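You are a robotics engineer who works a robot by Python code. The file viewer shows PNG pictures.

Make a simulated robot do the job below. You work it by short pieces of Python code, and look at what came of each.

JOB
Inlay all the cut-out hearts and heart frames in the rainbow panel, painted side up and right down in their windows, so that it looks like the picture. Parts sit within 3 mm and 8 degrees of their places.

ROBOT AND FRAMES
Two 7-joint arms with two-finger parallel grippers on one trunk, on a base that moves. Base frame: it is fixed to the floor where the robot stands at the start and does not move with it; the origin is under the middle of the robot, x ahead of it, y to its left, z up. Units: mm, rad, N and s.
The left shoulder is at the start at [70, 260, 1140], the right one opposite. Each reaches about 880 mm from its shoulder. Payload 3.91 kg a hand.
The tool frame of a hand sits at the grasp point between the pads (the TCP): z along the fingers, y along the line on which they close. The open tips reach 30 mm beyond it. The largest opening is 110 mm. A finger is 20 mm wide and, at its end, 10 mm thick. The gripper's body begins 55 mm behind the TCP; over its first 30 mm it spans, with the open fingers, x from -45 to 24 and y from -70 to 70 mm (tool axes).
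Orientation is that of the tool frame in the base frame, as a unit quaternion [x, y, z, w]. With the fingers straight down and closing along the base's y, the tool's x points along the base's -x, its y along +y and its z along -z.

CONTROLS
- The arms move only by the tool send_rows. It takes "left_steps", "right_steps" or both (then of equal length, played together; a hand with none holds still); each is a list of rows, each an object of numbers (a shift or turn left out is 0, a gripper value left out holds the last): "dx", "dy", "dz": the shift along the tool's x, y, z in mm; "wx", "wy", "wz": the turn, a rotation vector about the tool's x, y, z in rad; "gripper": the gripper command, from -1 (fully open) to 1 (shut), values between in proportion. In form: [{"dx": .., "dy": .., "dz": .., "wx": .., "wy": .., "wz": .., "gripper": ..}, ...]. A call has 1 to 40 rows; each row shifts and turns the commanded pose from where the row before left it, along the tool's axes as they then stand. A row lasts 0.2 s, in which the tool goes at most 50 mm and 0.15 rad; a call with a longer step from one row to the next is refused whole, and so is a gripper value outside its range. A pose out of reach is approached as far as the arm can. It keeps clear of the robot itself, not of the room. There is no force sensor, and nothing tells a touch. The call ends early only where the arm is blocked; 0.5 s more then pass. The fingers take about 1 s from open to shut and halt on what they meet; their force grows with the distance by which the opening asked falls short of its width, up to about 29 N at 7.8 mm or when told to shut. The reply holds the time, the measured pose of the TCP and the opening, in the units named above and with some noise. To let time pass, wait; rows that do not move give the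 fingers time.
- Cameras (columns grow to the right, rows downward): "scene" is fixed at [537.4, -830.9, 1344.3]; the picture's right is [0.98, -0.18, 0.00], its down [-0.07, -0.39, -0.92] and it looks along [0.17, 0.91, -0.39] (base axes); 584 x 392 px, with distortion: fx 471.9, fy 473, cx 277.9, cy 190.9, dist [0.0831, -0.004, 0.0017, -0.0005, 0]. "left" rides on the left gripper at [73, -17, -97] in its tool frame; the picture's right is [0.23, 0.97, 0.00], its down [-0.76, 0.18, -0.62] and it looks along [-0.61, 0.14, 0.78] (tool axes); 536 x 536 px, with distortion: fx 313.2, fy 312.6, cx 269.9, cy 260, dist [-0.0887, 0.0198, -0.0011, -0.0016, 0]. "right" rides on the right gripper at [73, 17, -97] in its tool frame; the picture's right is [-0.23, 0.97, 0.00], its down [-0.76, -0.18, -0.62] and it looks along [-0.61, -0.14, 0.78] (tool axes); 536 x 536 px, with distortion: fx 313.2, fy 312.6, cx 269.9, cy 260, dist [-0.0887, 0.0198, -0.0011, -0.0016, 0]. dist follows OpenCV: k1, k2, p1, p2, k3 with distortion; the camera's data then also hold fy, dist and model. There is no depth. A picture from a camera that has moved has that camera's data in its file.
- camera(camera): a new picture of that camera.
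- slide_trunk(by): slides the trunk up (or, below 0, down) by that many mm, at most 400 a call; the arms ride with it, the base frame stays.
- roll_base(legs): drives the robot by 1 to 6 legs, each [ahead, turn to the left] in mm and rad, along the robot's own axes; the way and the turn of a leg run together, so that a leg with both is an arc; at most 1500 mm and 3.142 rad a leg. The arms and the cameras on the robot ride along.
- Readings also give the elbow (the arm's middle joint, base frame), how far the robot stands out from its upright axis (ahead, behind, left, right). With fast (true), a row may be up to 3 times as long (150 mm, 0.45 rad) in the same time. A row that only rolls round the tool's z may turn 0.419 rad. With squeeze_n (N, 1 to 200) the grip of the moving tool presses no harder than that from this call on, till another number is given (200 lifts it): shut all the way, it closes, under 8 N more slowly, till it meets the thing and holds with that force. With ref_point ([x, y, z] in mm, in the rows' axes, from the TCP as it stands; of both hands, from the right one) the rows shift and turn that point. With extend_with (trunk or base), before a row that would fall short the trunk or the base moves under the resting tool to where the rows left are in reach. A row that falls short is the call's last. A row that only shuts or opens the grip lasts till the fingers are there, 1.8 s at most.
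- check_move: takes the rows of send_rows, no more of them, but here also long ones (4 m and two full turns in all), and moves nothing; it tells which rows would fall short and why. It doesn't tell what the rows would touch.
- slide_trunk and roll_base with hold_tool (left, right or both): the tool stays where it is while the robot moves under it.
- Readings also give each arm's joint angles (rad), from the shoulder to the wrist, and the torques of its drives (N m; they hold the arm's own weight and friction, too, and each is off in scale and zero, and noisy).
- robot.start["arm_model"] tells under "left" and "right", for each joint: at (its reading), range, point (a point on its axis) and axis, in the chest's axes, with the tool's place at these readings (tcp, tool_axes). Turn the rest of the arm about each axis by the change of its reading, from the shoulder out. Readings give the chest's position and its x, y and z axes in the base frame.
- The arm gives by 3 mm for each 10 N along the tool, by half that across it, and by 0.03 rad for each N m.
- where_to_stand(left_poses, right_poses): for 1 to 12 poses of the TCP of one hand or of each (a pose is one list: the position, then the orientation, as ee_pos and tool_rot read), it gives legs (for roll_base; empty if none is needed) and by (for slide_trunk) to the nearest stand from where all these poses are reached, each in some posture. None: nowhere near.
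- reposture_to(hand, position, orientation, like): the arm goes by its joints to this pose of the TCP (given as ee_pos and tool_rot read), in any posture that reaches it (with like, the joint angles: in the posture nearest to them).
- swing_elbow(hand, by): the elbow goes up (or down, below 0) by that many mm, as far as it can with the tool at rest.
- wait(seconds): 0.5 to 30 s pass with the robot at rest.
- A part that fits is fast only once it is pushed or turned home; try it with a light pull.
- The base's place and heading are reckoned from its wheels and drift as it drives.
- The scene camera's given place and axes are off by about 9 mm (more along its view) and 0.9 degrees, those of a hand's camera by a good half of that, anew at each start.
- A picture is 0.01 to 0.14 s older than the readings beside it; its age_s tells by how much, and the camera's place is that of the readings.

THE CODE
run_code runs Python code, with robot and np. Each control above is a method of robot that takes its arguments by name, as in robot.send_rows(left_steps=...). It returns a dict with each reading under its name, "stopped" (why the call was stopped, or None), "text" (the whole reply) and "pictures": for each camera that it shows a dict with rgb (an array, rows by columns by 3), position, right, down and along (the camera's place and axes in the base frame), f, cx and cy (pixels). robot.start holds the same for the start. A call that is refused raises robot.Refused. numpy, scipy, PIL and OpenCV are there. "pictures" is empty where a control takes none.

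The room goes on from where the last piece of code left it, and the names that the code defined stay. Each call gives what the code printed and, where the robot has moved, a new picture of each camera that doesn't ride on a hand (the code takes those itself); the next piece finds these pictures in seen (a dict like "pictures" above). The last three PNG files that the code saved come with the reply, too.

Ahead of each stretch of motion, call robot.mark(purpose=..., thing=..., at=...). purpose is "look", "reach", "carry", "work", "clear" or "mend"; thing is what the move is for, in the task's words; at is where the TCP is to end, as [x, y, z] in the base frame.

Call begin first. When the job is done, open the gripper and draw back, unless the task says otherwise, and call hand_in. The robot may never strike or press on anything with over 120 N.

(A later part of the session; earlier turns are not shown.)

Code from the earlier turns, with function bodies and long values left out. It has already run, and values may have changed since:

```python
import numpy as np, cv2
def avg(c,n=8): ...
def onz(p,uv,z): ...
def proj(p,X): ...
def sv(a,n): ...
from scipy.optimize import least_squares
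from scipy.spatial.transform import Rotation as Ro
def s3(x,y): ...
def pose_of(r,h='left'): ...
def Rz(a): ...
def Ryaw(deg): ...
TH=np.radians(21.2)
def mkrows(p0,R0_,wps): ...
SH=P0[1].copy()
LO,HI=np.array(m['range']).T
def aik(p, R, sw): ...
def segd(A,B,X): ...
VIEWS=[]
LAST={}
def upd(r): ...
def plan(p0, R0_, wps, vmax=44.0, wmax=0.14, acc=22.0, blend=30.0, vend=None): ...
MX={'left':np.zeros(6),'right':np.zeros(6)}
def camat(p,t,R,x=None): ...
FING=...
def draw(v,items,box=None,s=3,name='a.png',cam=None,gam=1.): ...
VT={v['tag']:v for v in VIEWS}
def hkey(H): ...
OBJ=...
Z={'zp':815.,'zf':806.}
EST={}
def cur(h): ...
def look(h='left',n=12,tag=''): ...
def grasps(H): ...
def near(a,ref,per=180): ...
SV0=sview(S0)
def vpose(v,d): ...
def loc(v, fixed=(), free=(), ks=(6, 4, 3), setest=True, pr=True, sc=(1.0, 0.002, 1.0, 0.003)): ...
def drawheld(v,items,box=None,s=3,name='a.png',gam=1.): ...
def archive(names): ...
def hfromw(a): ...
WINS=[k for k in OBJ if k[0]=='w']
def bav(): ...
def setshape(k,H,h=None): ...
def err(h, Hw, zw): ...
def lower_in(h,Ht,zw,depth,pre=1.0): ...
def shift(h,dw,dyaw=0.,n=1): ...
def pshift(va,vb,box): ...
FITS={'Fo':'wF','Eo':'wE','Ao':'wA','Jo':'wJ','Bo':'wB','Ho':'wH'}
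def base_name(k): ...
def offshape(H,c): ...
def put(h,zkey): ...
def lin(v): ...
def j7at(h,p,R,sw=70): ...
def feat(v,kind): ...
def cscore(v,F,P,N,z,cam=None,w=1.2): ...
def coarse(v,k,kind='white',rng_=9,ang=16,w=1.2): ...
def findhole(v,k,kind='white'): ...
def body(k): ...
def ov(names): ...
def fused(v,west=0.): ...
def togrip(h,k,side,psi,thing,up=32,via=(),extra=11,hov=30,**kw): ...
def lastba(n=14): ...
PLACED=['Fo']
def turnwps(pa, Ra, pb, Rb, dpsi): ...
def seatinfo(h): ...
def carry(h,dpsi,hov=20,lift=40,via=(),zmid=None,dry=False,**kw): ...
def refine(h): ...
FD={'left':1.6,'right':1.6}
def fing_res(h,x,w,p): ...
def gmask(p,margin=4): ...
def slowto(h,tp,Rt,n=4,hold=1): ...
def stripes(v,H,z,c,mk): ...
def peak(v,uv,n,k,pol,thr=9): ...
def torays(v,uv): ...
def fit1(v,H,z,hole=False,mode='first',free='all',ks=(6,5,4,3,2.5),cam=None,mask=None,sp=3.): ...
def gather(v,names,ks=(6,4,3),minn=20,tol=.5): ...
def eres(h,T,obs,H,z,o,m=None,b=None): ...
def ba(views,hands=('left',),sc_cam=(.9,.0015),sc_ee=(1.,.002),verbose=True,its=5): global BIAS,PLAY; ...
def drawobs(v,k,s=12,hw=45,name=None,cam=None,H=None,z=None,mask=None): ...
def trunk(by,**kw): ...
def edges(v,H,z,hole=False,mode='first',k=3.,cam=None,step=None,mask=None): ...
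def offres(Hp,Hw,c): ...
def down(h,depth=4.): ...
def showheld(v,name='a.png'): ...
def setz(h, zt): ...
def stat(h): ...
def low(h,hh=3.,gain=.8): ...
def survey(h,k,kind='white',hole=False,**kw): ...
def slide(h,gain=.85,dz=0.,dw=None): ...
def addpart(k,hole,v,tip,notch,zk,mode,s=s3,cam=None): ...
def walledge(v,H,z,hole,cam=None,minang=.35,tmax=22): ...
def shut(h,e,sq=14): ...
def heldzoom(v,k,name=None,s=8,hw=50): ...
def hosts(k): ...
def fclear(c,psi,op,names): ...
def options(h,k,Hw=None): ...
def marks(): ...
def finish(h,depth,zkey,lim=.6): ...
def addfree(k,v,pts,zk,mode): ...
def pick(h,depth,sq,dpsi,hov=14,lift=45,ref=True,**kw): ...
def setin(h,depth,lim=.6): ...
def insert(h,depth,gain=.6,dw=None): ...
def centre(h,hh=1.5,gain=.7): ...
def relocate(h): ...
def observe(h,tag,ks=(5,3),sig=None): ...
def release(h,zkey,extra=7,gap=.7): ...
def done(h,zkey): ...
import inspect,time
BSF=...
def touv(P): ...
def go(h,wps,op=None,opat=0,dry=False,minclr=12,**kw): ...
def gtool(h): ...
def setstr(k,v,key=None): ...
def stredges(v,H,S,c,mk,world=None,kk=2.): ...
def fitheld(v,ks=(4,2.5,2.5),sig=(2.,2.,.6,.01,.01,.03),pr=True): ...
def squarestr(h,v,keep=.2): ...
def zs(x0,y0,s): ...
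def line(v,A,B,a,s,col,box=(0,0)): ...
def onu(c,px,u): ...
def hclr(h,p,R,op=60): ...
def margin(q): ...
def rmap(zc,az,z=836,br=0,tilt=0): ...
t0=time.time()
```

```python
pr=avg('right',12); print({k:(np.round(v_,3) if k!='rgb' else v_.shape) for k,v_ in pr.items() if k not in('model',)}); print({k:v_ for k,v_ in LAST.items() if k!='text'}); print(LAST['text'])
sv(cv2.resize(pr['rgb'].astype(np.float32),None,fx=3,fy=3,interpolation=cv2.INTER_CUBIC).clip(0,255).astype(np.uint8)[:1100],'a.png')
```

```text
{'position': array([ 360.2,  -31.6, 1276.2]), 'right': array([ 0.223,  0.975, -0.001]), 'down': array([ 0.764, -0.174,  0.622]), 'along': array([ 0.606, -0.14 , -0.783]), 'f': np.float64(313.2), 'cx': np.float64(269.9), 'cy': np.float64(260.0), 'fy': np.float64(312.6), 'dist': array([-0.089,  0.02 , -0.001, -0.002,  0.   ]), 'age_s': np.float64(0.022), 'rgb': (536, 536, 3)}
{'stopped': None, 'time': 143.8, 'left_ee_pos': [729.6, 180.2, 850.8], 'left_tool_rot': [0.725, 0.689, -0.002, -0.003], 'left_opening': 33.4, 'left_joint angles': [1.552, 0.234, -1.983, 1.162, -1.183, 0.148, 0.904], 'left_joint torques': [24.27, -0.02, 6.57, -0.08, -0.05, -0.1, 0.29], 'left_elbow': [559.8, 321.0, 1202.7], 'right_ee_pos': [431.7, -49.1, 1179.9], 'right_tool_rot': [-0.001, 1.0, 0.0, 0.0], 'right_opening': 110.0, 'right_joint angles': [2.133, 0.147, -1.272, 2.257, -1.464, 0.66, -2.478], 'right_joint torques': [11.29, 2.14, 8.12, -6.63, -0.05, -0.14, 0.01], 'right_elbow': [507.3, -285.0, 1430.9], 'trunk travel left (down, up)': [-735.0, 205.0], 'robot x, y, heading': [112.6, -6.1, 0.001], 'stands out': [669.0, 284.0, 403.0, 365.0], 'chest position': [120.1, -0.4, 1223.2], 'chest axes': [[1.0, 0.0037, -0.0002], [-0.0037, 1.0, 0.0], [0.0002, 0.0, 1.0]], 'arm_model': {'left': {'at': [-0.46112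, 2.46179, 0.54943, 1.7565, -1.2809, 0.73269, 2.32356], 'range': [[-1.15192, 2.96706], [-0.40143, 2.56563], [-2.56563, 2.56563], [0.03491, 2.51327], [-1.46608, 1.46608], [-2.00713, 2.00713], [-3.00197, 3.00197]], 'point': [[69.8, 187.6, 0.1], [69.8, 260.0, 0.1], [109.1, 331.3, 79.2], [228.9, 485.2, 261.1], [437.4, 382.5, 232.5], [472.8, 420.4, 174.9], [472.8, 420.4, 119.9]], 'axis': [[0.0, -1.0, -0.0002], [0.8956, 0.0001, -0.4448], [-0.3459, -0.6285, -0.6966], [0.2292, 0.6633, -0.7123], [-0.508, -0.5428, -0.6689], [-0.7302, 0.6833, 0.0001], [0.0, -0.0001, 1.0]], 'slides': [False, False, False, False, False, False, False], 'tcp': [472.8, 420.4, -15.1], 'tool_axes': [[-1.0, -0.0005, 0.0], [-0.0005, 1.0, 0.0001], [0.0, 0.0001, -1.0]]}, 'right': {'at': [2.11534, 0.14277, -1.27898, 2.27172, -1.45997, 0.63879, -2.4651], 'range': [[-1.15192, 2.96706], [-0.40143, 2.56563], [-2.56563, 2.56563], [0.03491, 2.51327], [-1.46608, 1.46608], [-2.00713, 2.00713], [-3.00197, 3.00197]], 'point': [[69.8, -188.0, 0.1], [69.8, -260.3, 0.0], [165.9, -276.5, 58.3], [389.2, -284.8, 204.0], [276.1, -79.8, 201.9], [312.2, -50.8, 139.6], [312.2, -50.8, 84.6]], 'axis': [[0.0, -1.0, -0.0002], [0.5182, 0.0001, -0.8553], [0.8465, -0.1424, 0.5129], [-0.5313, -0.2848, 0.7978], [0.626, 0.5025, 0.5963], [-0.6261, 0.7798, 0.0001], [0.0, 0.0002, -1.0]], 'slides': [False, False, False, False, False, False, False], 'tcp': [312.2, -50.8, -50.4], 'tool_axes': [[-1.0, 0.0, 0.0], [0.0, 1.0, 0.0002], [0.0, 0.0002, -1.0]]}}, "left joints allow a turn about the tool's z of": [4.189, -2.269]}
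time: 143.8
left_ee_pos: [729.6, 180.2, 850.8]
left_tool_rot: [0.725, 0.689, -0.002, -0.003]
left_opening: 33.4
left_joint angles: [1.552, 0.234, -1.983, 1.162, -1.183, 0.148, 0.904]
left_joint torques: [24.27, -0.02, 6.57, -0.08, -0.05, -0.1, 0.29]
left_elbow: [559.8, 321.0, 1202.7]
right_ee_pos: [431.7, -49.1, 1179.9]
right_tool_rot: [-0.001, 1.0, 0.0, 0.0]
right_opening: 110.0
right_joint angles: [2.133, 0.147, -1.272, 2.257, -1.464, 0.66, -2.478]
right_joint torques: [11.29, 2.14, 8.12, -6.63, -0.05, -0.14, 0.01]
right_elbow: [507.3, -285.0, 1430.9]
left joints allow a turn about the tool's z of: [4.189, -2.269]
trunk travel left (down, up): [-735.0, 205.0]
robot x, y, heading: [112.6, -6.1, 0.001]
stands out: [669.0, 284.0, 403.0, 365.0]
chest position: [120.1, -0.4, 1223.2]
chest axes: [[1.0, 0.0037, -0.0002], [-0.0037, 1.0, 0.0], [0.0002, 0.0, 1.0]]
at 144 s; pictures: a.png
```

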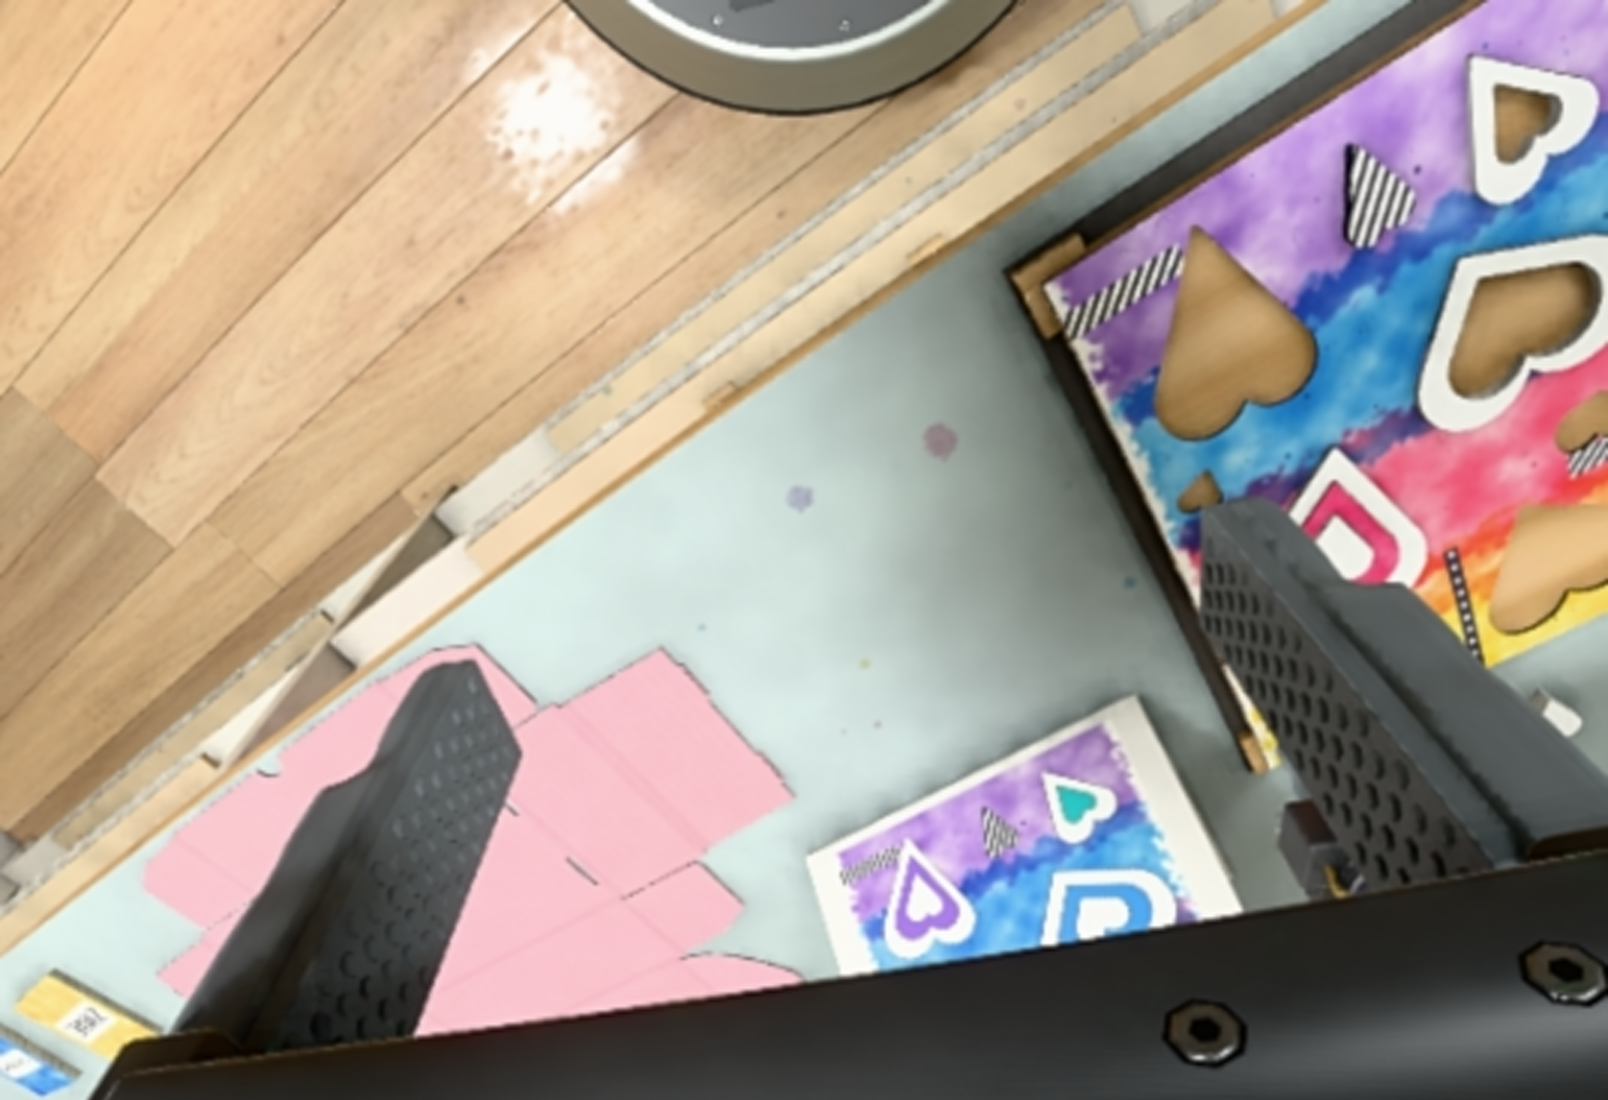

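```python
v=look('right',tag='R0')
a=draw(v,[],box=(130,205,190,265),s=12,name=None,gam=.6); b=draw(v,[],box=(380,155,440,215),s=12,name=None,gam=.6)
vl=VT['rolled']; c=draw(vl,[],box=(120,152,180,212),s=12,name=None,gam=.6); d=draw(vl,[],box=(345,200,405,260),s=12,name=None,gam=.6)
for im,(x0,y0) in((c,(120,152)),(d,(345,200))):
    for q in FING['left'][1][1]:
        u=((np.array(q)-[x0,y0]+.5)*12-.5).astype(int); cv2.circle(im,(int(u[0]),int(u[1])),4,(255,0,0),-1)
sv(np.vstack([np.hstack([a,b]),np.hstack([c,d])]),'a.png')
```

```text
at 144 s; pictures: a.png
```

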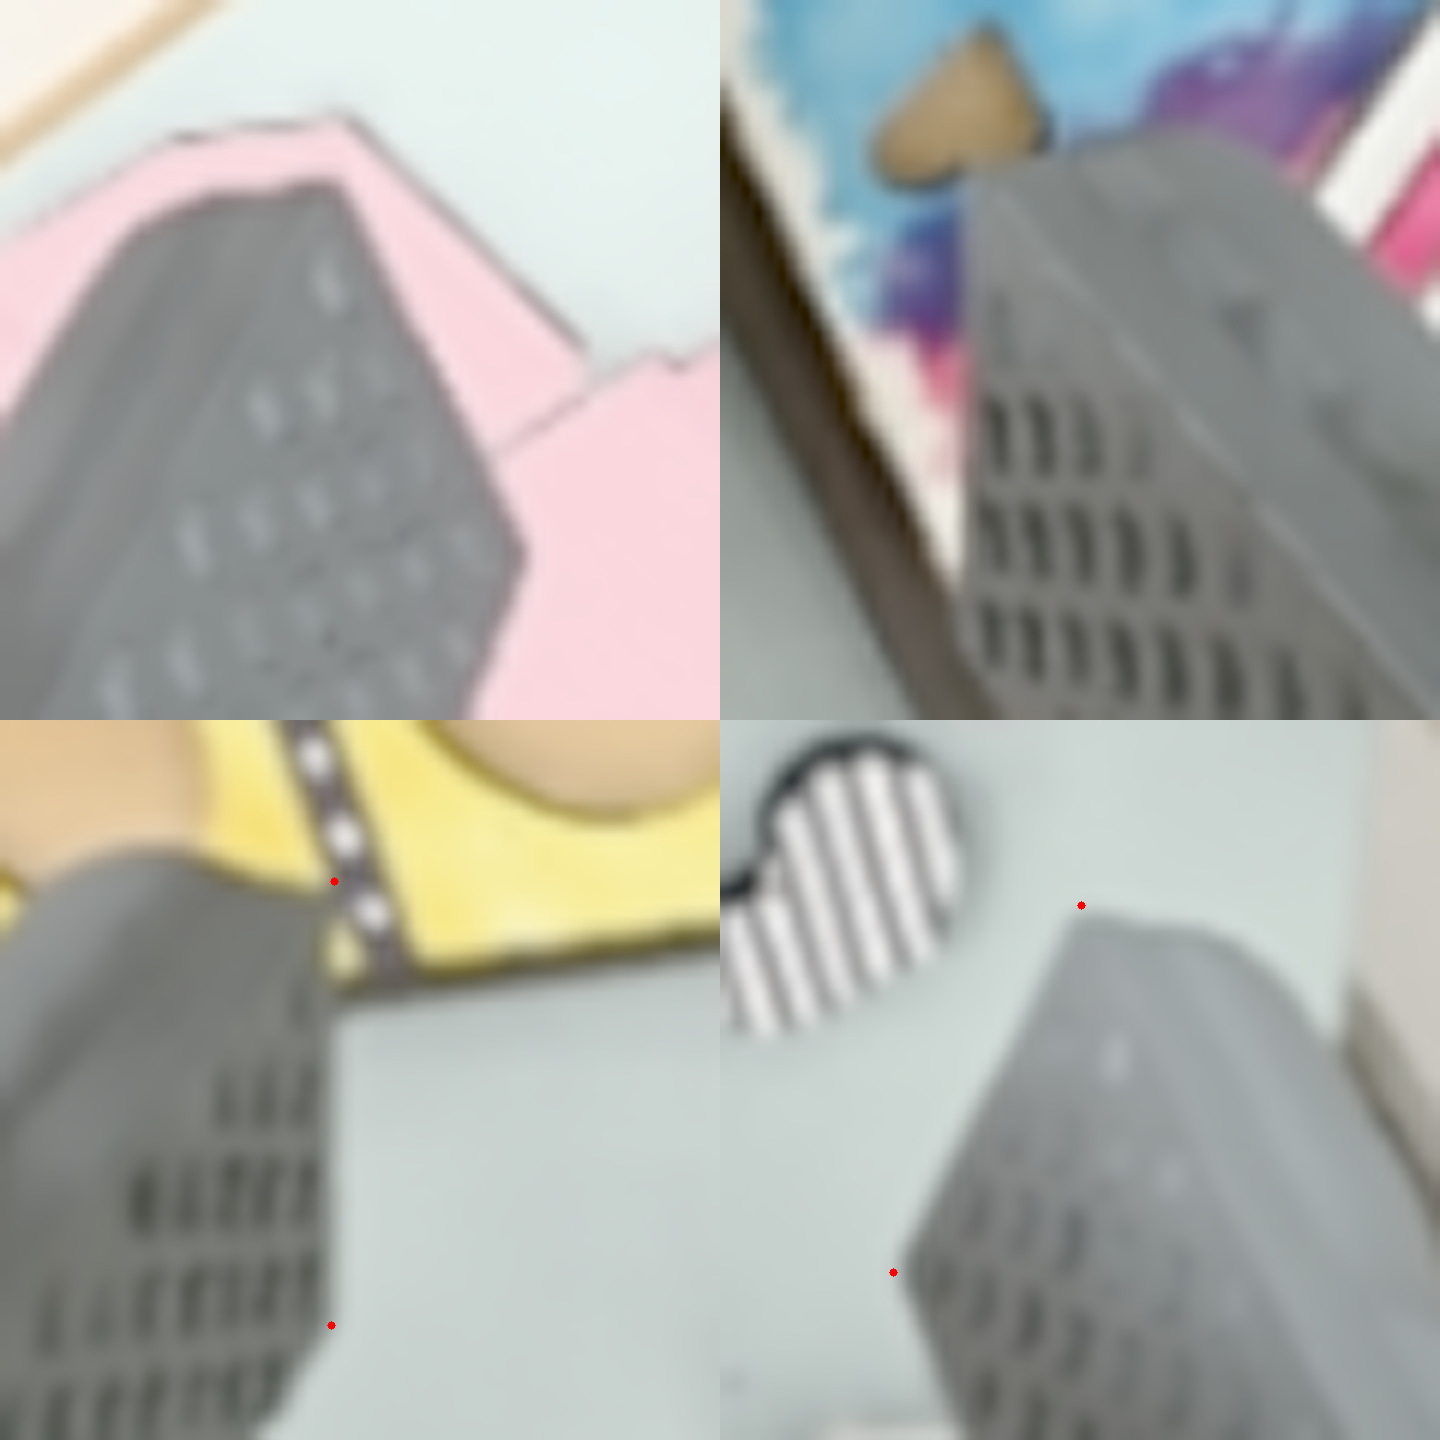

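```python
FD['right']=2.0
FING['right']=[(110.,[(157.96,219.2),(173.9,250.5),(399.7,168.9),(399.4,205.5)])]
pts=[('wJ',0,(1196,227)),('wJ',1,(1249,400)),('Fo',0,(1461,255)),('Ho',0,(1471,57)),('Eo',0,(1338,449)),('wA',0,(1521,507)),('Fo',1,(1528,372))]
X=np.array([np.r_[hkey(OBJ[k]['H'])[i],Z[OBJ[k]['z']]] for k,i,_ in pts]); U=np.array([s3(*q) for _,_,q in pts])
T=(v['T0'][0]*.58+v['tcp']*.42,v['T0'][1])
o=least_squares(lambda x:np.r_[fing_res('right',x,9.7,v)/.4,(proj(camat(v,*T,x),X)-U).ravel()/1.,x[:3]/5,x[3:]/.009],np.zeros(6),x_scale='jac'); print((o.x*[1,1,1,1e3,1e3,1e3]).round(2),o.fun.round(1))
MX['right']=o.x.copy(); v['dx']=np.r_[T[0]-v['T0'][0],0,0,0]; v['cam']=camat(v,*T); v['mask']=gmask(v)
gather(v,marks(),ks=(4,3)); print({k:len(o_[1]) for k,o_ in v['obs'].items()})
el=EST['left']; lastba(); print(v['dx'].round(4)); EST['left']=el
a=draw(v,ov(marks()),box=(0,0,536,400),name=None); m_=cv2.resize(gmask(v,0)[:400],None,fx=3,fy=3,interpolation=cv2.INTER_NEAREST); a[cv2.Canny(m_*255,50,100)>0]=(0,255,0); sv(a,'a.png')
```

```text
[-1.58 -3.79 -0.62 -0.14  3.71  1.24] [-0.4 -0.9  1.1  0.4  0.  -2.5 -0.5  3.3 -1.2 -1.6 -0.1  0.9 -0.2  1.8 -0.3 -0.1 -0.6 -0.1  0.5 -0.4  1.  -1.3 -0.3 -0.8 -0.1 -0.   0.4  0.1]
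{'wA': 31, 'wJ': 77, 'Fo': 59, 'Fo_in': 47, 'Ho': 46, 'Ho_in': 25, 'Eo': 30}
BA cost 1397.0 bias [ 0.08  0.15  0.03 -0.16] play 0.666 {'zc': 813.8, 'zf': 807.87, 'zm': 810.93, 'zmp': 826.81, 'zo': 823.82, 'zp': 819.79, 'zs': 809.94} [array([ 2.  ,  3.27, -9.89,  2.95, -0.9 , -7.76]), array([-1.06, -4.3 , -0.23, -1.85, -0.82, -1.85])]
[-0.8597 -0.7043  0.245  -0.0004 -0.0005  0.0005]
at 144 s; pictures: a.png
```

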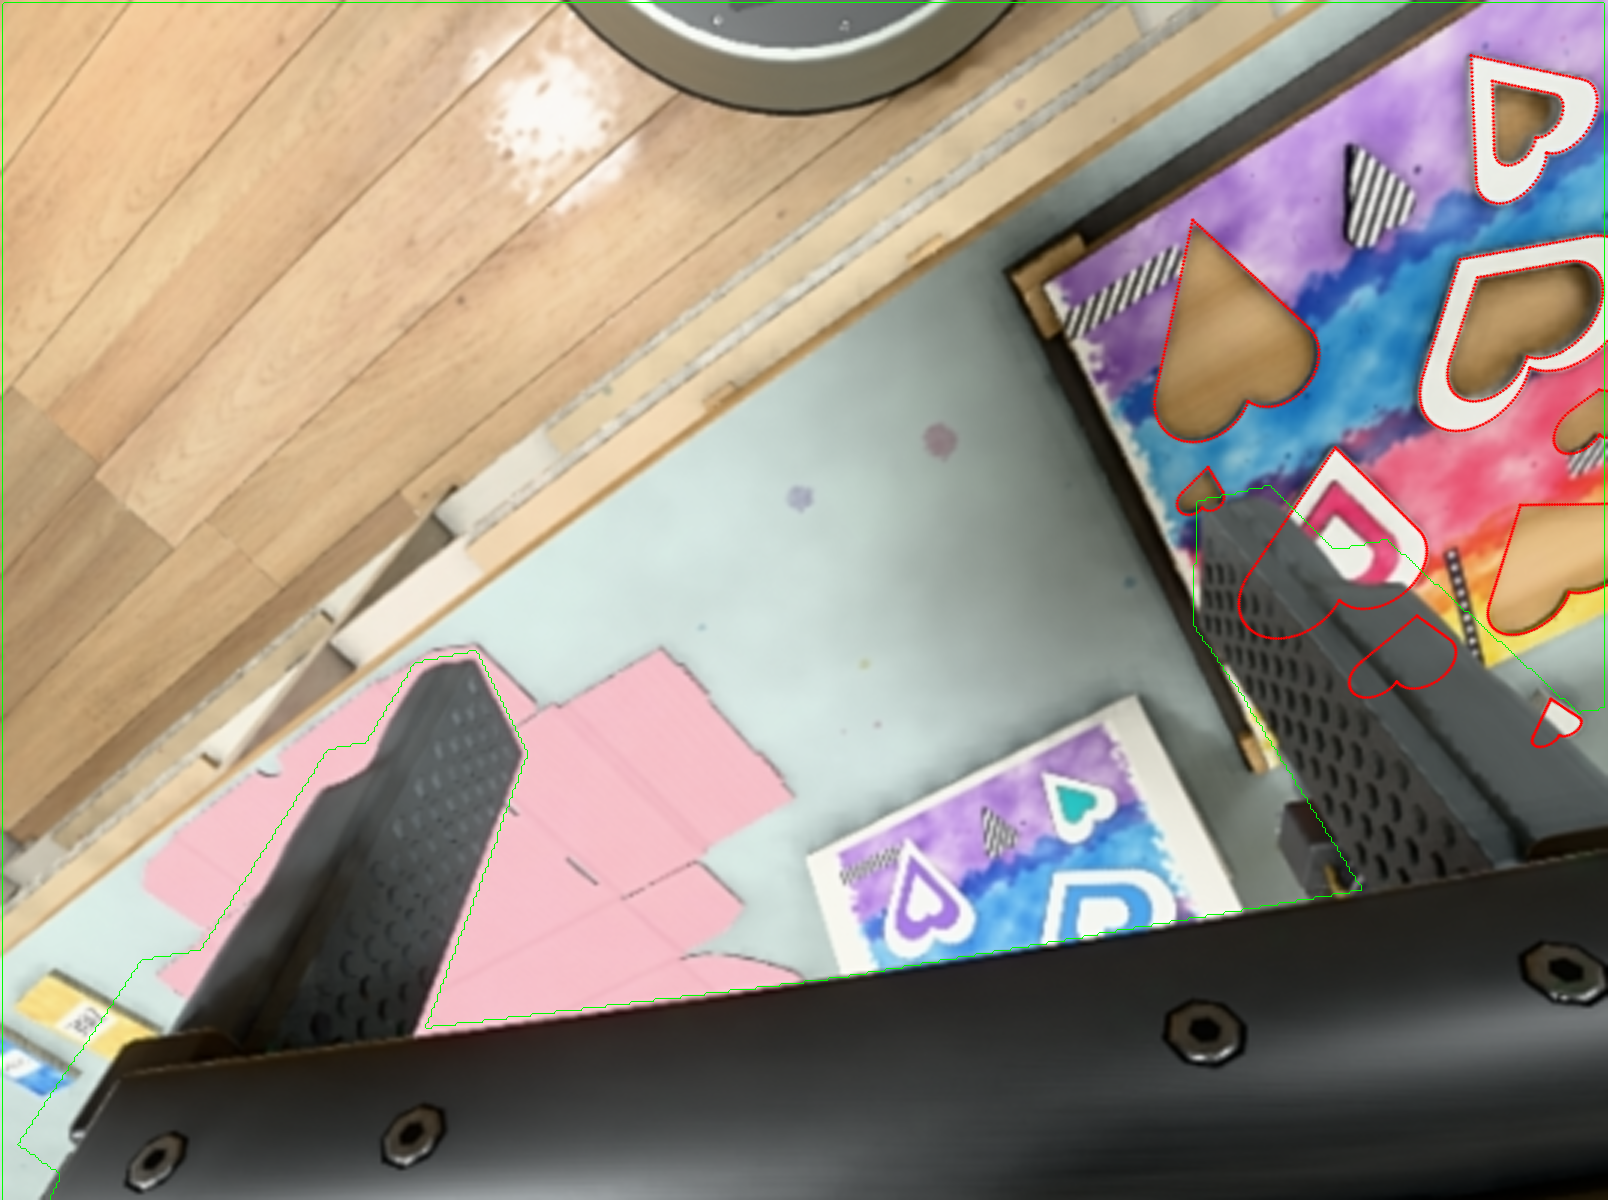

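```python
def chest():
    return np.array(LAST['chest position']),np.array(LAST['chest axes']).T
def standT(S,zc=None):
    # S=(u,v,heading in table axes) -> chest pose in the base frame
    return np.r_[(Rz(TH)@[S[0],S[1],0])[:2],zc or LAST['chest position'][2]],Rz(TH+np.radians(S[2]))
def armsol(h,p,R,C=None,sws=range(20,101,10)):
    ch,Cm=C or chest(); M=np.diag([1.,-1 if h=='right' else 1,1]); q=M@Cm.T@(np.array(p)-ch); Rr=M@Cm.T@R@M; out=[]
    for sw in sws:
        for br,x,PP in aik(q,Rr,np.radians(sw)):
            if br==0:
                W=touv(PP@M@Cm.T+ch); out.append((sw,x,min(segd(W[i],W[i+1],BSF) for i in range(2))))
    return out
def Rgrip(psi,tilt=0.): return Ryaw(psi)@Ro.from_rotvec([0,np.radians(tilt),0]).as_matrix()
def W3(u,v_,z): return Rz(TH)@np.array([u,v_,z],float)
def options(h,k,Hw=None,C=None,tilts=(0,)):
    H=OBJ[k]['H']; w=FITS[k]
    if Hw is None:
        Hw=OBJ[w]['H'] if (w in WINS or w[:2] in PLACED) else OBJ['w'+k[0]]['H']
    Ht=H.copy();Ht[:3]=Hw[:3]; dth=np.degrees(Hw[2]-H[2]); ch,Cm=C or chest(); S=ch+Cm@[70,260 if h=='left' else -260,0]
    for si,(g,gt) in enumerate(zip(grasps(H),grasps(Ht))):
        for fl in(90,-90):
          for tl in tilts:
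            ps=near(g[1]+fl,0,360); pt=near(ps+dth,0,360); s=''
            for c,z,a in((g[0],836,ps),(gt[0],853,pt)):
                R=Rgrip(a,tl); p=np.r_[c,z-30]-30*R[:,2]; o=armsol(h,p,R,C); hc=np.minimum(hclr(h,p,R,g[2]+11),hclr(h,p+[0,0,40],R,g[2]+11))
                s+=f' | r {np.linalg.norm((p-S)[:2]):.0f} '+(f'j7 {o[len(o)//2][1][6]:.2f} sw {o[0][0]}-{o[-1][0]} arm {min(x[2] for x in o):.0f}' if o else 'NO')+' hand %.0f/%.0f'%tuple(hc)
            print(f'{k} side {si} w {g[2]:.1f} foot {g[3]:.0f}/{g[4]:.0f} psi {ps:.0f}->{pt:.0f} tilt {tl}'+s,fclear(gt[0],pt,g[2]+7,[n for n in PLACED if n[0]!=k[0]])[:1])
CB=standT((120,-330,68),1240)
for k in('Jo','Jm','Fm'): options('right',k,C=CB)
```

```text
Jo side 0 w 72.0 foot 59/78 psi -9->-136 tilt 0 | r 597 j7 2.82 sw 40-90 arm 72 hand 48/29 | r 328 j7 0.58 sw 50-80 arm 164 hand 148/424 [(21.1, 'Is')]
Jo side 0 w 72.0 foot 59/78 psi 171->44 tilt 0 | r 597 j7 -0.32 sw 40-90 arm 72 hand 40/8 | r 328 j7 -2.56 sw 50-80 arm 164 hand 148/468 [(21.1, 'Is')]
Jo side 1 w 74.0 foot 58/73 psi 114->-14 tilt 0 | r 589 j7 0.75 sw 40-100 arm 67 hand 21/25 | r 335 j7 -1.57 sw 50-80 arm 166 hand 189/461 [(16.8, 'Eo')]
Jo side 1 w 74.0 foot 58/73 psi -66->166 tilt 0 | r 589 j7 -2.39 sw 40-100 arm 67 hand 21/24 | r 335 j7 1.57 sw 50-80 arm 166 hand 151/446 [(16.8, 'Eo')]
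Jm side 0 w 50.2 foot 40/53 psi -165->-136 tilt 0 | r 575 j7 -0.99 sw 50-100 arm 67 hand 56/-7 | r 330 j7 0.57 sw 50-80 arm 163 hand 154/421 [(31.5, 'Is')]
Jm side 0 w 50.2 foot 40/53 psi 15->44 tilt 0 | r 575 j7 2.15 sw 50-100 arm 67 hand 7/38 | r 330 j7 -2.57 sw 50-80 arm 163 hand 154/465 [(31.5, 'Is')]
Jm side 1 w 51.5 foot 40/51 psi -43->-14 tilt 0 | r 578 j7 -3.13 sw 50-100 arm 66 hand 47/15 | r 335 j7 -1.57 sw 50-80 arm 165 hand 187/458 [(23.8, 'Eo')]
Jm side 1 w 51.5 foot 40/51 psi 137->166 tilt 0 | r 578 j7 0.01 sw 50-100 arm 66 hand 33/24 | r 335 j7 1.57 sw 50-80 arm 165 hand 149/445 [(23.8, 'Eo')]
Fm side 0 w 57.0 foot 12/40 psi -178->-91 tilt 0 | r 576 j7 -0.97 sw 60-100 arm 116 hand 88/16 | r 454 j7 -0.55 sw 40-100 arm 131 hand 202/401 [(15.7, 'Ho')]
Fm side 0 w 57.0 foot 12/40 psi 2->89 tilt 0 | r 576 j7 2.17 sw 60-100 arm 116 hand 60/52 | r 454 j7 2.59 sw 40-100 arm 131 hand 210/399 [(15.7, 'Ho')]
Fm side 1 w 64.0 foot 13/36 psi -98->-11 tilt 0 | r 594 j7 -2.38 sw 20-100 arm 104 hand 94/9 | r 471 j7 -1.96 sw 40-90 arm 186 hand 231/403 [(33.1, 'Ho')]
Fm side 1 w 64.0 foot 13/36 psi 82->169 tilt 0 | r 594 j7 0.76 sw 20-100 arm 104 hand 85/15 | r 471 j7 1.18 sw 40-90 arm 186 hand 198/395 [(33.1, 'Ho')]
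at 144 s; pictures: none, as the robot has not moved
```

```python
def vcheck(h,C,wps,dense=True):
    ch,Cm=chest(); cb,Cb=C; A=Cm@Cb.T; p0,R0_=pose_of(LAST,h)
    w=[(ch+A@(np.array(p)-cb),A@R) for p,R in wps]
    return robot.check_move(**{h+'_steps':mkrows(p0,R0_,w)})['text']
def gp(k,side,z,H=None): return np.r_[grasps(OBJ[k]['H'] if H is None else H)[side][0],z]
def pp(k,side,z):
    H=OBJ[k]['H'].copy(); w=FITS[k]; H[:3]=(OBJ[w] if (w in WINS or w[:2] in PLACED) else OBJ['w'+k[0]])['H'][:3]; return gp(k,side,z,H)
for zc in(1223,1260):
  CB=standT((120,-330,68),zc)
  A1=[(W3(560,-90,1080),Ryaw(20)),(W3(835,-85,970),Ryaw(-45)),(W3(930,-150,900),Ryaw(-60)),(gp('Jo',1,880),Ryaw(-66)),(gp('Jo',1,833),Ryaw(-66))]
  A2=[(gp('Jo',1,880),Ryaw(-66)),(W3(900,-100,900),Ryaw(-70)),(W3(720,-60,900),Ryaw(-130)),(pp('Jo',1,885),Ryaw(-194)),(pp('Jo',1,850),Ryaw(-194))]
  A3=[(pp('Jo',1,900),Ryaw(-194)),(W3(720,-240,1120),Ryaw(-210)),(gp('Jm',1,1110),Ryaw(-223)),(gp('Jm',1,836),Ryaw(-223))]
  print(zc,vcheck('right',CB,A1)); print(vcheck('right',CB,A1+A2)); print(vcheck('right',CB,A1+A2+A3))
  A4=[(W3(720,-240,1120),Ryaw(-20)),(W3(860,-520,1000),Ryaw(-100)),(gp('Fm',0,880),Ryaw(-178)),(gp('Fm',0,836),Ryaw(-178)),(gp('Fm',0,900),Ryaw(-178)),(W3(750,-480,1000),Ryaw(-160)),(W3(620,-200,950),Ryaw(-120)),(pp('Fm',0,853),Ryaw(-91))]
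  print(vcheck('right',CB,A1[:1]+A4))
```

```text
1223 every row is in reach
every row is in reach
right hand would fall short: row 12, 13, 14 (row 12: joint 3, 5 at its end (1 is at the shoulder); short by 88.0 mm and 0.07 rad; another posture of the arm reaches the last pose; with extend_with the robot looks for a place from which the rows are in reach)
right hand would fall short: row 2, 3, 4, 5, 6, 7, 8 (row 2: joint 3, 5 at its end (1 is at the shoulder); short by 78.0 mm and 0.244 rad; another posture of the arm reaches the last pose; with extend_with the robot looks for a place from which the rows are in reach)
1260 every row is in reach
every row is in reach
right hand would fall short: row 12, 13, 14 (row 12: joint 3, 5 at its end (1 is at the shoulder); short by 76.0 mm and 0.052 rad; another posture of the arm reaches the last pose; with extend_with the robot looks for a place from which the rows are in reach)
right hand would fall short: row 2, 3, 4, 5, 6, 7, 8 (row 2: joint 3, 5 at its end (1 is at the shoulder); short by 70.0 mm and 0.209 rad; another posture of the arm reaches the last pose; with extend_with the robot looks for a place from which the rows are in reach)
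at 144 s; pictures: scene
```

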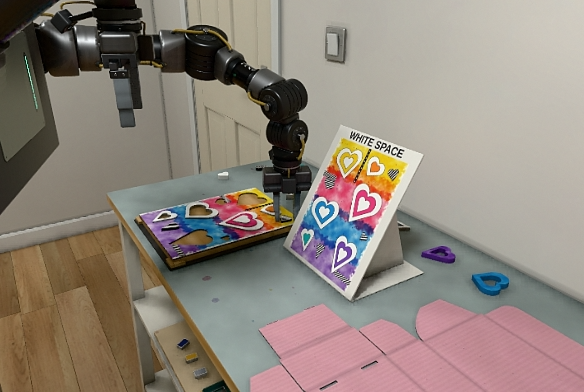

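```python
def pathclr(h,wps,C=None,op=60,**kw):
    pl=plan(*wps[0],wps[1:],**{**dict(blend=18),**kw}); hc=np.array([hclr(h,p,R,op) for p,R in pl]); ac=[]
    for p,R in pl[::2]:
        o=armsol(h,p,R,C,sws=(30,50,70,90)); ac.append(min([x[2] for x in o]) if o else -1)
    print('rows',len(pl),'hand',hc.min(0).round(),'arm',np.round(ac).astype(int).tolist())
for zc in(1223,1260):
  CB=standT((120,-330,68),zc)
  A3=[(pp('Jo',1,890),Ryaw(-194)),(W3(630,-300,900),Ryaw(-200)),(W3(680,-500,910),Ryaw(-210)),(W3(900,-500,900),Ryaw(-223)),(gp('Jm',1,885),Ryaw(-223)),(gp('Jm',1,836),Ryaw(-223))]
  B3=A3[::-1][1:]
  print(zc,vcheck('right',CB,A1+A2+A3)); 
  print(vcheck('right',CB,A1[:1]+[(pp('Jo',1,890),Ryaw(-94))]+A3+B3))
  A4=A3[:3]+[(gp('Fm',0,885),Ryaw(-178)),(gp('Fm',0,836),Ryaw(-178))]; B4=[(gp('Fm',0,885),Ryaw(-178)),(W3(680,-500,910),Ryaw(-160)),(W3(630,-300,900),Ryaw(-140)),(pp('Fm',0,885),Ryaw(-91)),(pp('Fm',0,853),Ryaw(-91))]
  print(vcheck('right',CB,A1[:1]+[(pp('Jo',1,890),Ryaw(-94))]+A4+B4))
  pathclr('right',A1,CB,85); pathclr('right',A2,CB,75); pathclr('right',A3,CB); pathclr('right',A4,CB); pathclr('right',B4,CB)
```

```text
1223 right hand would fall short: row 12, 13 (row 12: joint 3, 4 at its end (1 is at the shoulder); short by 65.0 mm and 0.035 rad; another posture of the arm reaches the last pose; with extend_with the robot looks for a place from which the rows are in reach)
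right hand would fall short: row 4, 5, 13 (row 4: joint 3, 4 at its end (1 is at the shoulder); short by 66.0 mm and 0.035 rad; another posture of the arm reaches the last pose; with extend_with the robot looks for a place from which the rows are in reach)
right hand would fall short: row 4, 5, 11, 12 (row 4: joint 3, 4 at its end (1 is at the shoulder); short by 66.0 mm and 0.035 rad; another posture of the arm reaches the last pose; with extend_with the robot looks for a place from which the rows are in reach)
rows 16 hand [19. 24.] arm [361, 329, 283, 237, 94, 151, 118, 78]
rows 21 hand [20. 31.] arm [105, 119, 127, 135, 152, 172, 189, 201, 208, 213, 191]
rows 22 hand [24. 23.] arm [214, 196, -1, -1, -1, -1, -1, -1, -1, 115, 81]
rows 20 hand [18. 16.] arm [214, 196, -1, -1, -1, -1, -1, -1, -1, 133]
rows 22 hand [17. 30.] arm [-1, -1, -1, -1, -1, 197, 190, 191, 201, 214, 221]
1260 every row is in reach
every row is in reach
every row is in reach
rows 16 hand [19. 24.] arm [368, 330, 283, 237, 200, 153, 119, 84]
rows 21 hand [20. 31.] arm [111, 117, 118, 121, 133, 174, 190, 204, 212, 217, 197]
rows 22 hand [24. 23.] arm [218, 197, 185, 193, -1, -1, -1, -1, 154, 117, 87]
rows 20 hand [18. 16.] arm [218, 197, 185, 193, -1, -1, -1, -1, 154, 128]
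rows 22 hand [17. 30.] arm [157, -1, -1, -1, -1, 192, 188, 191, 204, 221, 183]
at 144 s; pictures: scene
```

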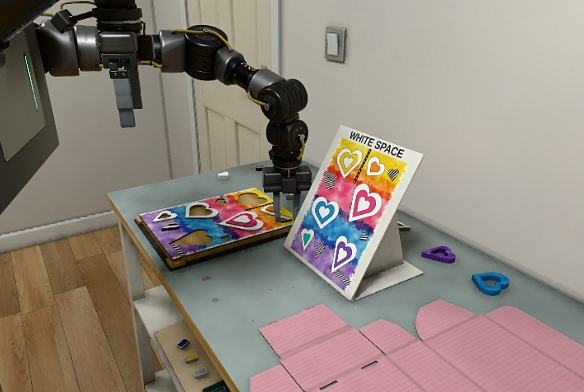

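```python
h='left'; p,R=cur(h)
robot.mark(purpose='clear',thing='striped heart',at=[float(p[0]-45),float(p[1]+15),float(p[2]+55)])
go(h,[(p+[0,0,25],R),(p+[-45,15,55],R)],blend=14)
g=gp('Jo',1,866); robot.mark(purpose='reach',thing='white heart frame behind the picture',at=[float(x) for x in g])
trunk(37)
def where():
    ch,Cm=chest(); q=touv(ch)[0]; return np.array([q[0],q[1],np.degrees(np.arctan2(Cm[1,0],Cm[0,0])-TH)])
w=where(); print(w); d=np.array([118,-337])-w[:2]; a=np.degrees(np.arctan2(-d[1],-d[0]))
r=upd(robot.roll_base(legs=[[0,float(np.radians(a-w[2]))],[-float(np.linalg.norm(d)),0],[0,float(np.radians(66-a))]])); EST.clear(); print(r['text']); print(where())
```

```text
clearance stand 21 wall 243
chest 1223.1 -> 1261.9
[111.56299655 -43.37969342 -20.98227709]
time: 154.3
left_ee_pos: [48.0, 306.6, 944.5]
left_tool_rot: [0.029, 1.0, -0.002, -0.001]
left_opening: 33.4
left_joint angles: [1.677, 0.372, -1.965, 1.524, -1.223, 0.115, 1.1]
left_joint torques: [23.1, 0.89, 7.71, -0.14, -0.07, -0.02, 0.21]
left_elbow: [-130.5, 177.3, 1289.1]
right_ee_pos: [290.2, 52.3, 1217.0]
right_tool_rot: [-0.705, 0.709, -0.001, 0.001]
right_opening: 110.0
right_joint angles: [2.129, 0.147, -1.279, 2.264, -1.457, 0.651, -2.473]
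right_joint torques: [11.92, 2.04, 7.87, -7.03, -0.18, -0.09, -0.04]
right_elbow: [526.8, 124.8, 1472.0]
trunk travel left (down, up): [-772.0, 168.0]
robot x, y, heading: [238.7, -255.7, 1.566]
stands out: [622.0, 284.0, 451.0, 363.0]
chest position: [237.3, -257.7, 1262.6]
chest axes: [[0.0055, 1.0, -0.0003], [-1.0, 0.0055, -0.0013], [-0.0013, 0.0003, 1.0]]
[ 128.04978632 -326.07335405   68.48487639]
at 154 s; pictures: scene
```

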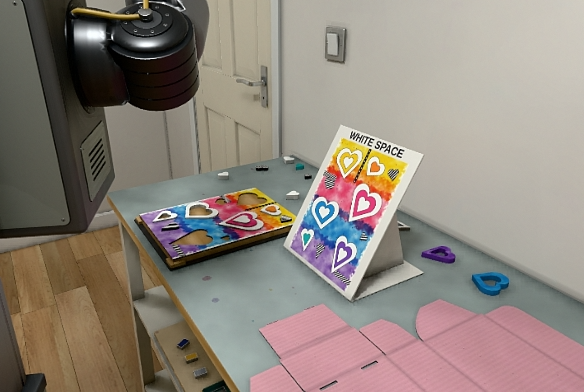

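```python
h='right'; STAND=2
v=look(h,tag='R1'); fused(v); loc(v,marks(),ks=(6,4,3)); lastba(); draw(v,ov(marks()),box=(0,0,536,400))
options(h,'Jo')
A1=[(W3(560,-70,1080),Ryaw(25)),(W3(835,-75,965),Ryaw(-45)),(W3(925,-135,905),Ryaw(-62))]
w=A1+[(gp('Jo',1,880),Ryaw(-66)),(gp('Jo',1,866),Ryaw(-66))]
go(h,w,op=85,dry=True,blend=18,vend=9); pathclr(h,[cur(h)]+w,op=85)
```

```text
R1 pose [ 289.63   52.63 1216.49] yaw 89.63 z [ 1.7 -0.4] sd [0.71 0.71 0.71 1.66 1.66 1.66] 
  vs cam [ 0.57 -0.33  0.51] [ 0.2 -0.5  0.4] vs ee [-0.57  0.33 -0.51] [-0.4  1.1 -0.8] vs plan
   {}
BA cost 1397.1 bias [ 0.08  0.15  0.03 -0.16] play 0.665 {'zc': 813.8, 'zf': 807.88, 'zm': 810.93, 'zmp': 826.81, 'zo': 823.82, 'zp': 819.79, 'zs': 809.94} [array([ 2.  ,  3.27, -9.89,  2.95, -0.9 , -7.76]), array([-1.06, -4.3 , -0.23, -1.86, -0.82, -1.85])]
Jo side 0 w 72.0 foot 59/78 psi -9->-136 tilt 0 | r 587 j7 2.86 sw 40-100 arm 74 hand 48/29 | r 318 j7 0.58 sw 50-80 arm 163 hand 148/424 [(21.1, 'Is')]
Jo side 0 w 72.0 foot 59/78 psi 171->44 tilt 0 | r 587 j7 -0.28 sw 40-100 arm 74 hand 40/8 | r 318 j7 -2.56 sw 50-80 arm 163 hand 148/468 [(21.1, 'Is')]
Jo side 1 w 74.0 foot 58/73 psi 114->-14 tilt 0 | r 579 j7 0.78 sw 40-100 arm 71 hand 21/25 | r 326 j7 -1.58 sw 50-100 arm 115 hand 189/461 [(16.8, 'Eo')]
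Jo side 1 w 74.0 foot 58/73 psi -66->166 tilt 0 | r 579 j7 -2.37 sw 40-100 arm 71 hand 21/24 | r 326 j7 1.56 sw 50-100 arm 115 hand 151/446 [(16.8, 'Eo')]
clearance stand 12 wall 24
25 every row is in reach
rows 24 hand [21. 24.] arm [480, 466, 441, 409, 373, 336, 294, 250, 211, 170, 128, 110]
at 154 s; pictures: scene, a.png
```

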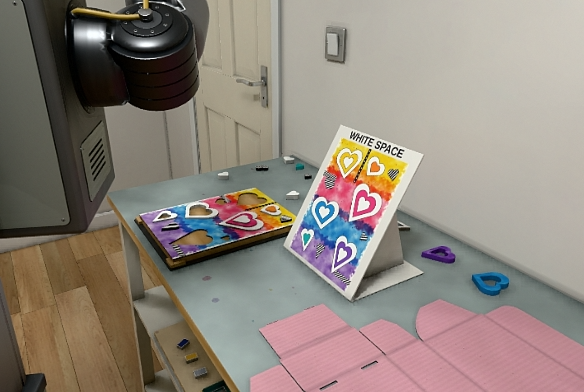

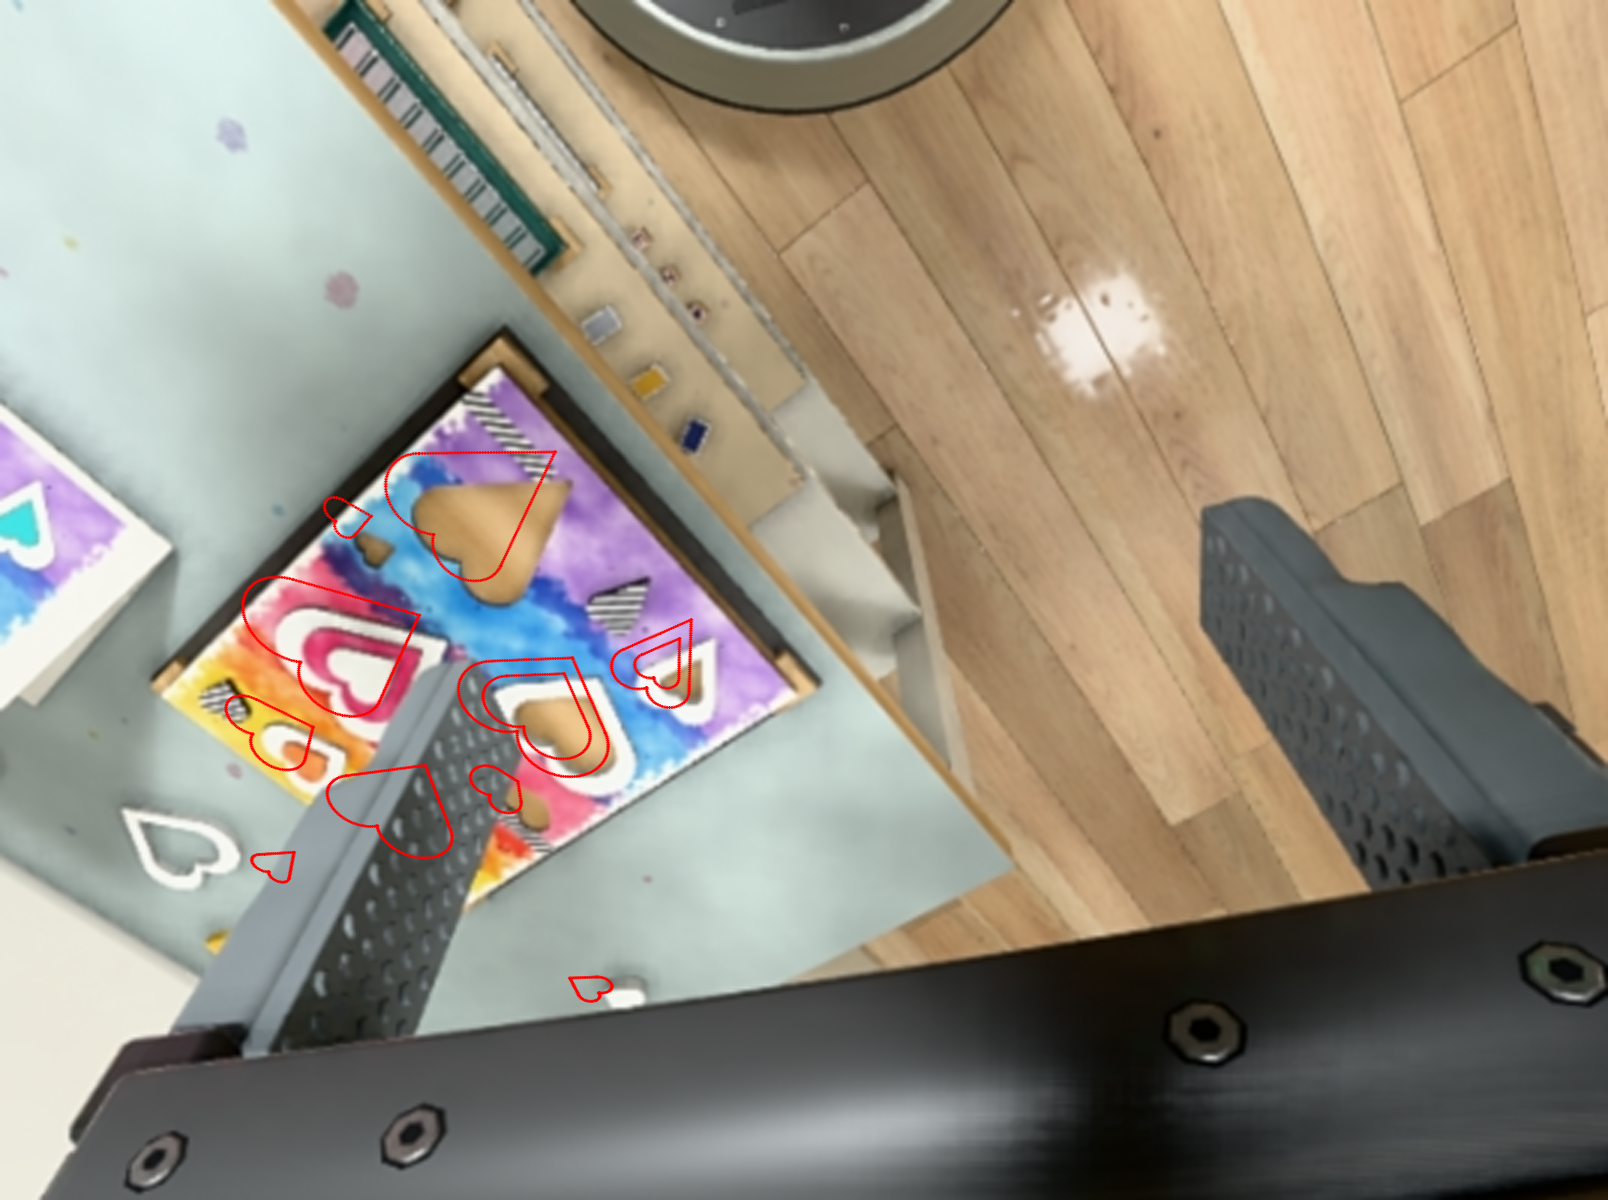

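```python
DR=[np.eye(3),np.zeros(3)]; RAW=dict(LAST)
def fixlast():
    A,t=DR
    for k,x in RAW.items():
        if k.endswith(('_ee_pos','_elbow')) or k=='chest position': LAST[k]=(A@np.array(x,float)+t).round(2).tolist()
        elif k.endswith('_tool_rot'): LAST[k]=Ro.from_matrix(A@Ro.from_quat(x).as_matrix()).as_quat().tolist()
        elif k=='chest axes': LAST[k]=(np.array(x)@A.T).tolist()
        else: LAST[k]=x
def upd(r):
    RAW.update({k:v for k,v in r.items() if k not in('pictures',)}); fixlast()
    if r['stopped']: print('STOPPED',r['stopped'])
    return r
def avg(c,n=8):
    acc=None
    for i in range(n):
        p=robot.camera(camera=c)['pictures'][c]
        acc=p['rgb'].astype(np.float32) if acc is None else acc+p['rgb']
    p=dict(p); p['rgb']=acc/n
    if c!='scene':
        A,t=DR; p['position']=A@np.array(p['position'],float)+t
        for k in('right','down','along'): p[k]=A@np.array(p[k],float)
    return p
PIV=np.array([620.,200,0])
def applydr(s,stand):
    A=Rz(s[2]); t=PIV-A@PIV+[s[0],s[1],0]
    for v in VIEWS:
        if v['stand']!=stand: continue
        T=v['cam']['T']; v['T0']=(A@v['T0'][0]+t,A@v['T0'][1]); v['tcp']=A@v['tcp']+t; v['R']=A@v['R']
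        if v['obs']: v['dx']=np.r_[T[0]-v['T0'][0],Ro.from_matrix(T[1]@v['T0'][1].T).as_rotvec()]
        v['cam']=camat(v,*vpose(v,v.get('dx',np.zeros(6))))
    if stand==STAND: DR[1]=A@DR[1]+t; DR[0]=A@DR[0]; fixlast()
src=inspect.getsource(ba)
src=src.replace("    x0=np.zeros(n)\n","    stands=sorted({v['stand'] for v in views if v['stand']>=2})\n    for s_ in stands: add(('S',s_),3)\n    x0=np.zeros(n)\n")
src=src.replace("        blocks.append(([i],lambda d,ee=ee:np.r_[d/np.repeat(sc_cam,3),(d-ee)/np.repeat(sc_ee,3)],0))\n",
"""        if v['stand']>=2:
            def fb(d,s,ee=ee,r=v['T0'][0]-PIV):
                d=d-[s[0]-s[2]*r[1],s[1]+s[2]*r[0],0,0,0,s[2]]; return np.r_[d/np.repeat(sc_cam,3),(d-ee)/np.repeat(sc_ee,3)]
            blocks.append(([i,('S',v['stand'])],fb,0))
        else: blocks.append(([i],lambda d,ee=ee:np.r_[d/np.repeat(sc_cam,3),(d-ee)/np.repeat(sc_ee,3)],0))
""")
src=src.replace("    if verbose:","    for s_ in stands: applydr(x[idx[('S',s_)]],s_); print('stand',s_,(x[idx[('S',s_)]]*[1,1,1e3]).round(2),end=' ')\n    if verbose:")
assert src.count("('S',")>=4; BASRC=src; exec(src)
def rebase(v,pts):
    X=np.array([np.r_[hkey(OBJ[k]['H'])[i],Z[OBJ[k]['z']]] for k,i,_ in pts]); U=np.array([s3(*q) for _,_,q in pts]); T=v['cam']['T']
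    def f(s): A=Rz(s[2]); return (proj(camat(v,A@(T[0]-PIV)+PIV+[s[0],s[1],0],A@T[1]),X)-U).ravel()
    o=least_squares(f,np.zeros(3),x_scale='jac'); print('drift',(o.x*[1,1,1e3]).round(1),o.fun.round(1)); v['obs']={}; applydr(o.x,STAND); EST.clear()
rebase(v,[('wJ',0,(573,481)),('wJ',1,(455,560)),('Fo',0,(603,678)),('Ho',0,(717,640)),('Eo',0,(446,638)),('Ao',0,(123,809)),('Ao',1,(205,870)),('Is',0,(650,580))])
gather(v,marks()+['Ao'],ks=(4,3)); print({k:len(o_[1]) for k,o_ in v['obs'].items()}); lastba(); print(where(),DR)
draw(v,ov(marks()+['Ao']),box=(0,0,536,400));
```

```text
drift [  8.2 -24.  -42.9] [ 0.8 -1.1  1.4  0.9 -1.4 -0.  -0.8 -1.1  0.6  1.2  0.1  0.3 -0.9  0.2 -0.1 -0.2]
{'wJ': 69, 'Fo': 52, 'Fo_in': 39, 'Ho': 45, 'Ho_in': 23, 'Eo': 46, 'Ao': 46}
stand 2 [-1.15 -0.38  5.65] BA cost 1419.2 bias [ 0.08  0.14  0.03 -0.16] play 0.662 {'zc': 813.8, 'zf': 807.87, 'zm': 810.92, 'zmp': 826.81, 'zo': 823.81, 'zp': 819.78, 'zs': 809.93} [array([ 2.  ,  3.26, -9.87,  2.94, -0.91, -7.78]), array([-0.96, -4.25, -0.2 , -1.57, -1.56, -1.77])]
[ 115.63471944 -331.67270352   66.34958674] [array([[ 0.99930563,  0.03725921,  0.        ],
       [-0.03725921,  0.99930563,  0.        ],
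       [ 0.        ,  0.        ,  1.        ]]), array([ 0.21717635, -1.04877734,  0.        ])]
at 154 s; pictures: a.png
```

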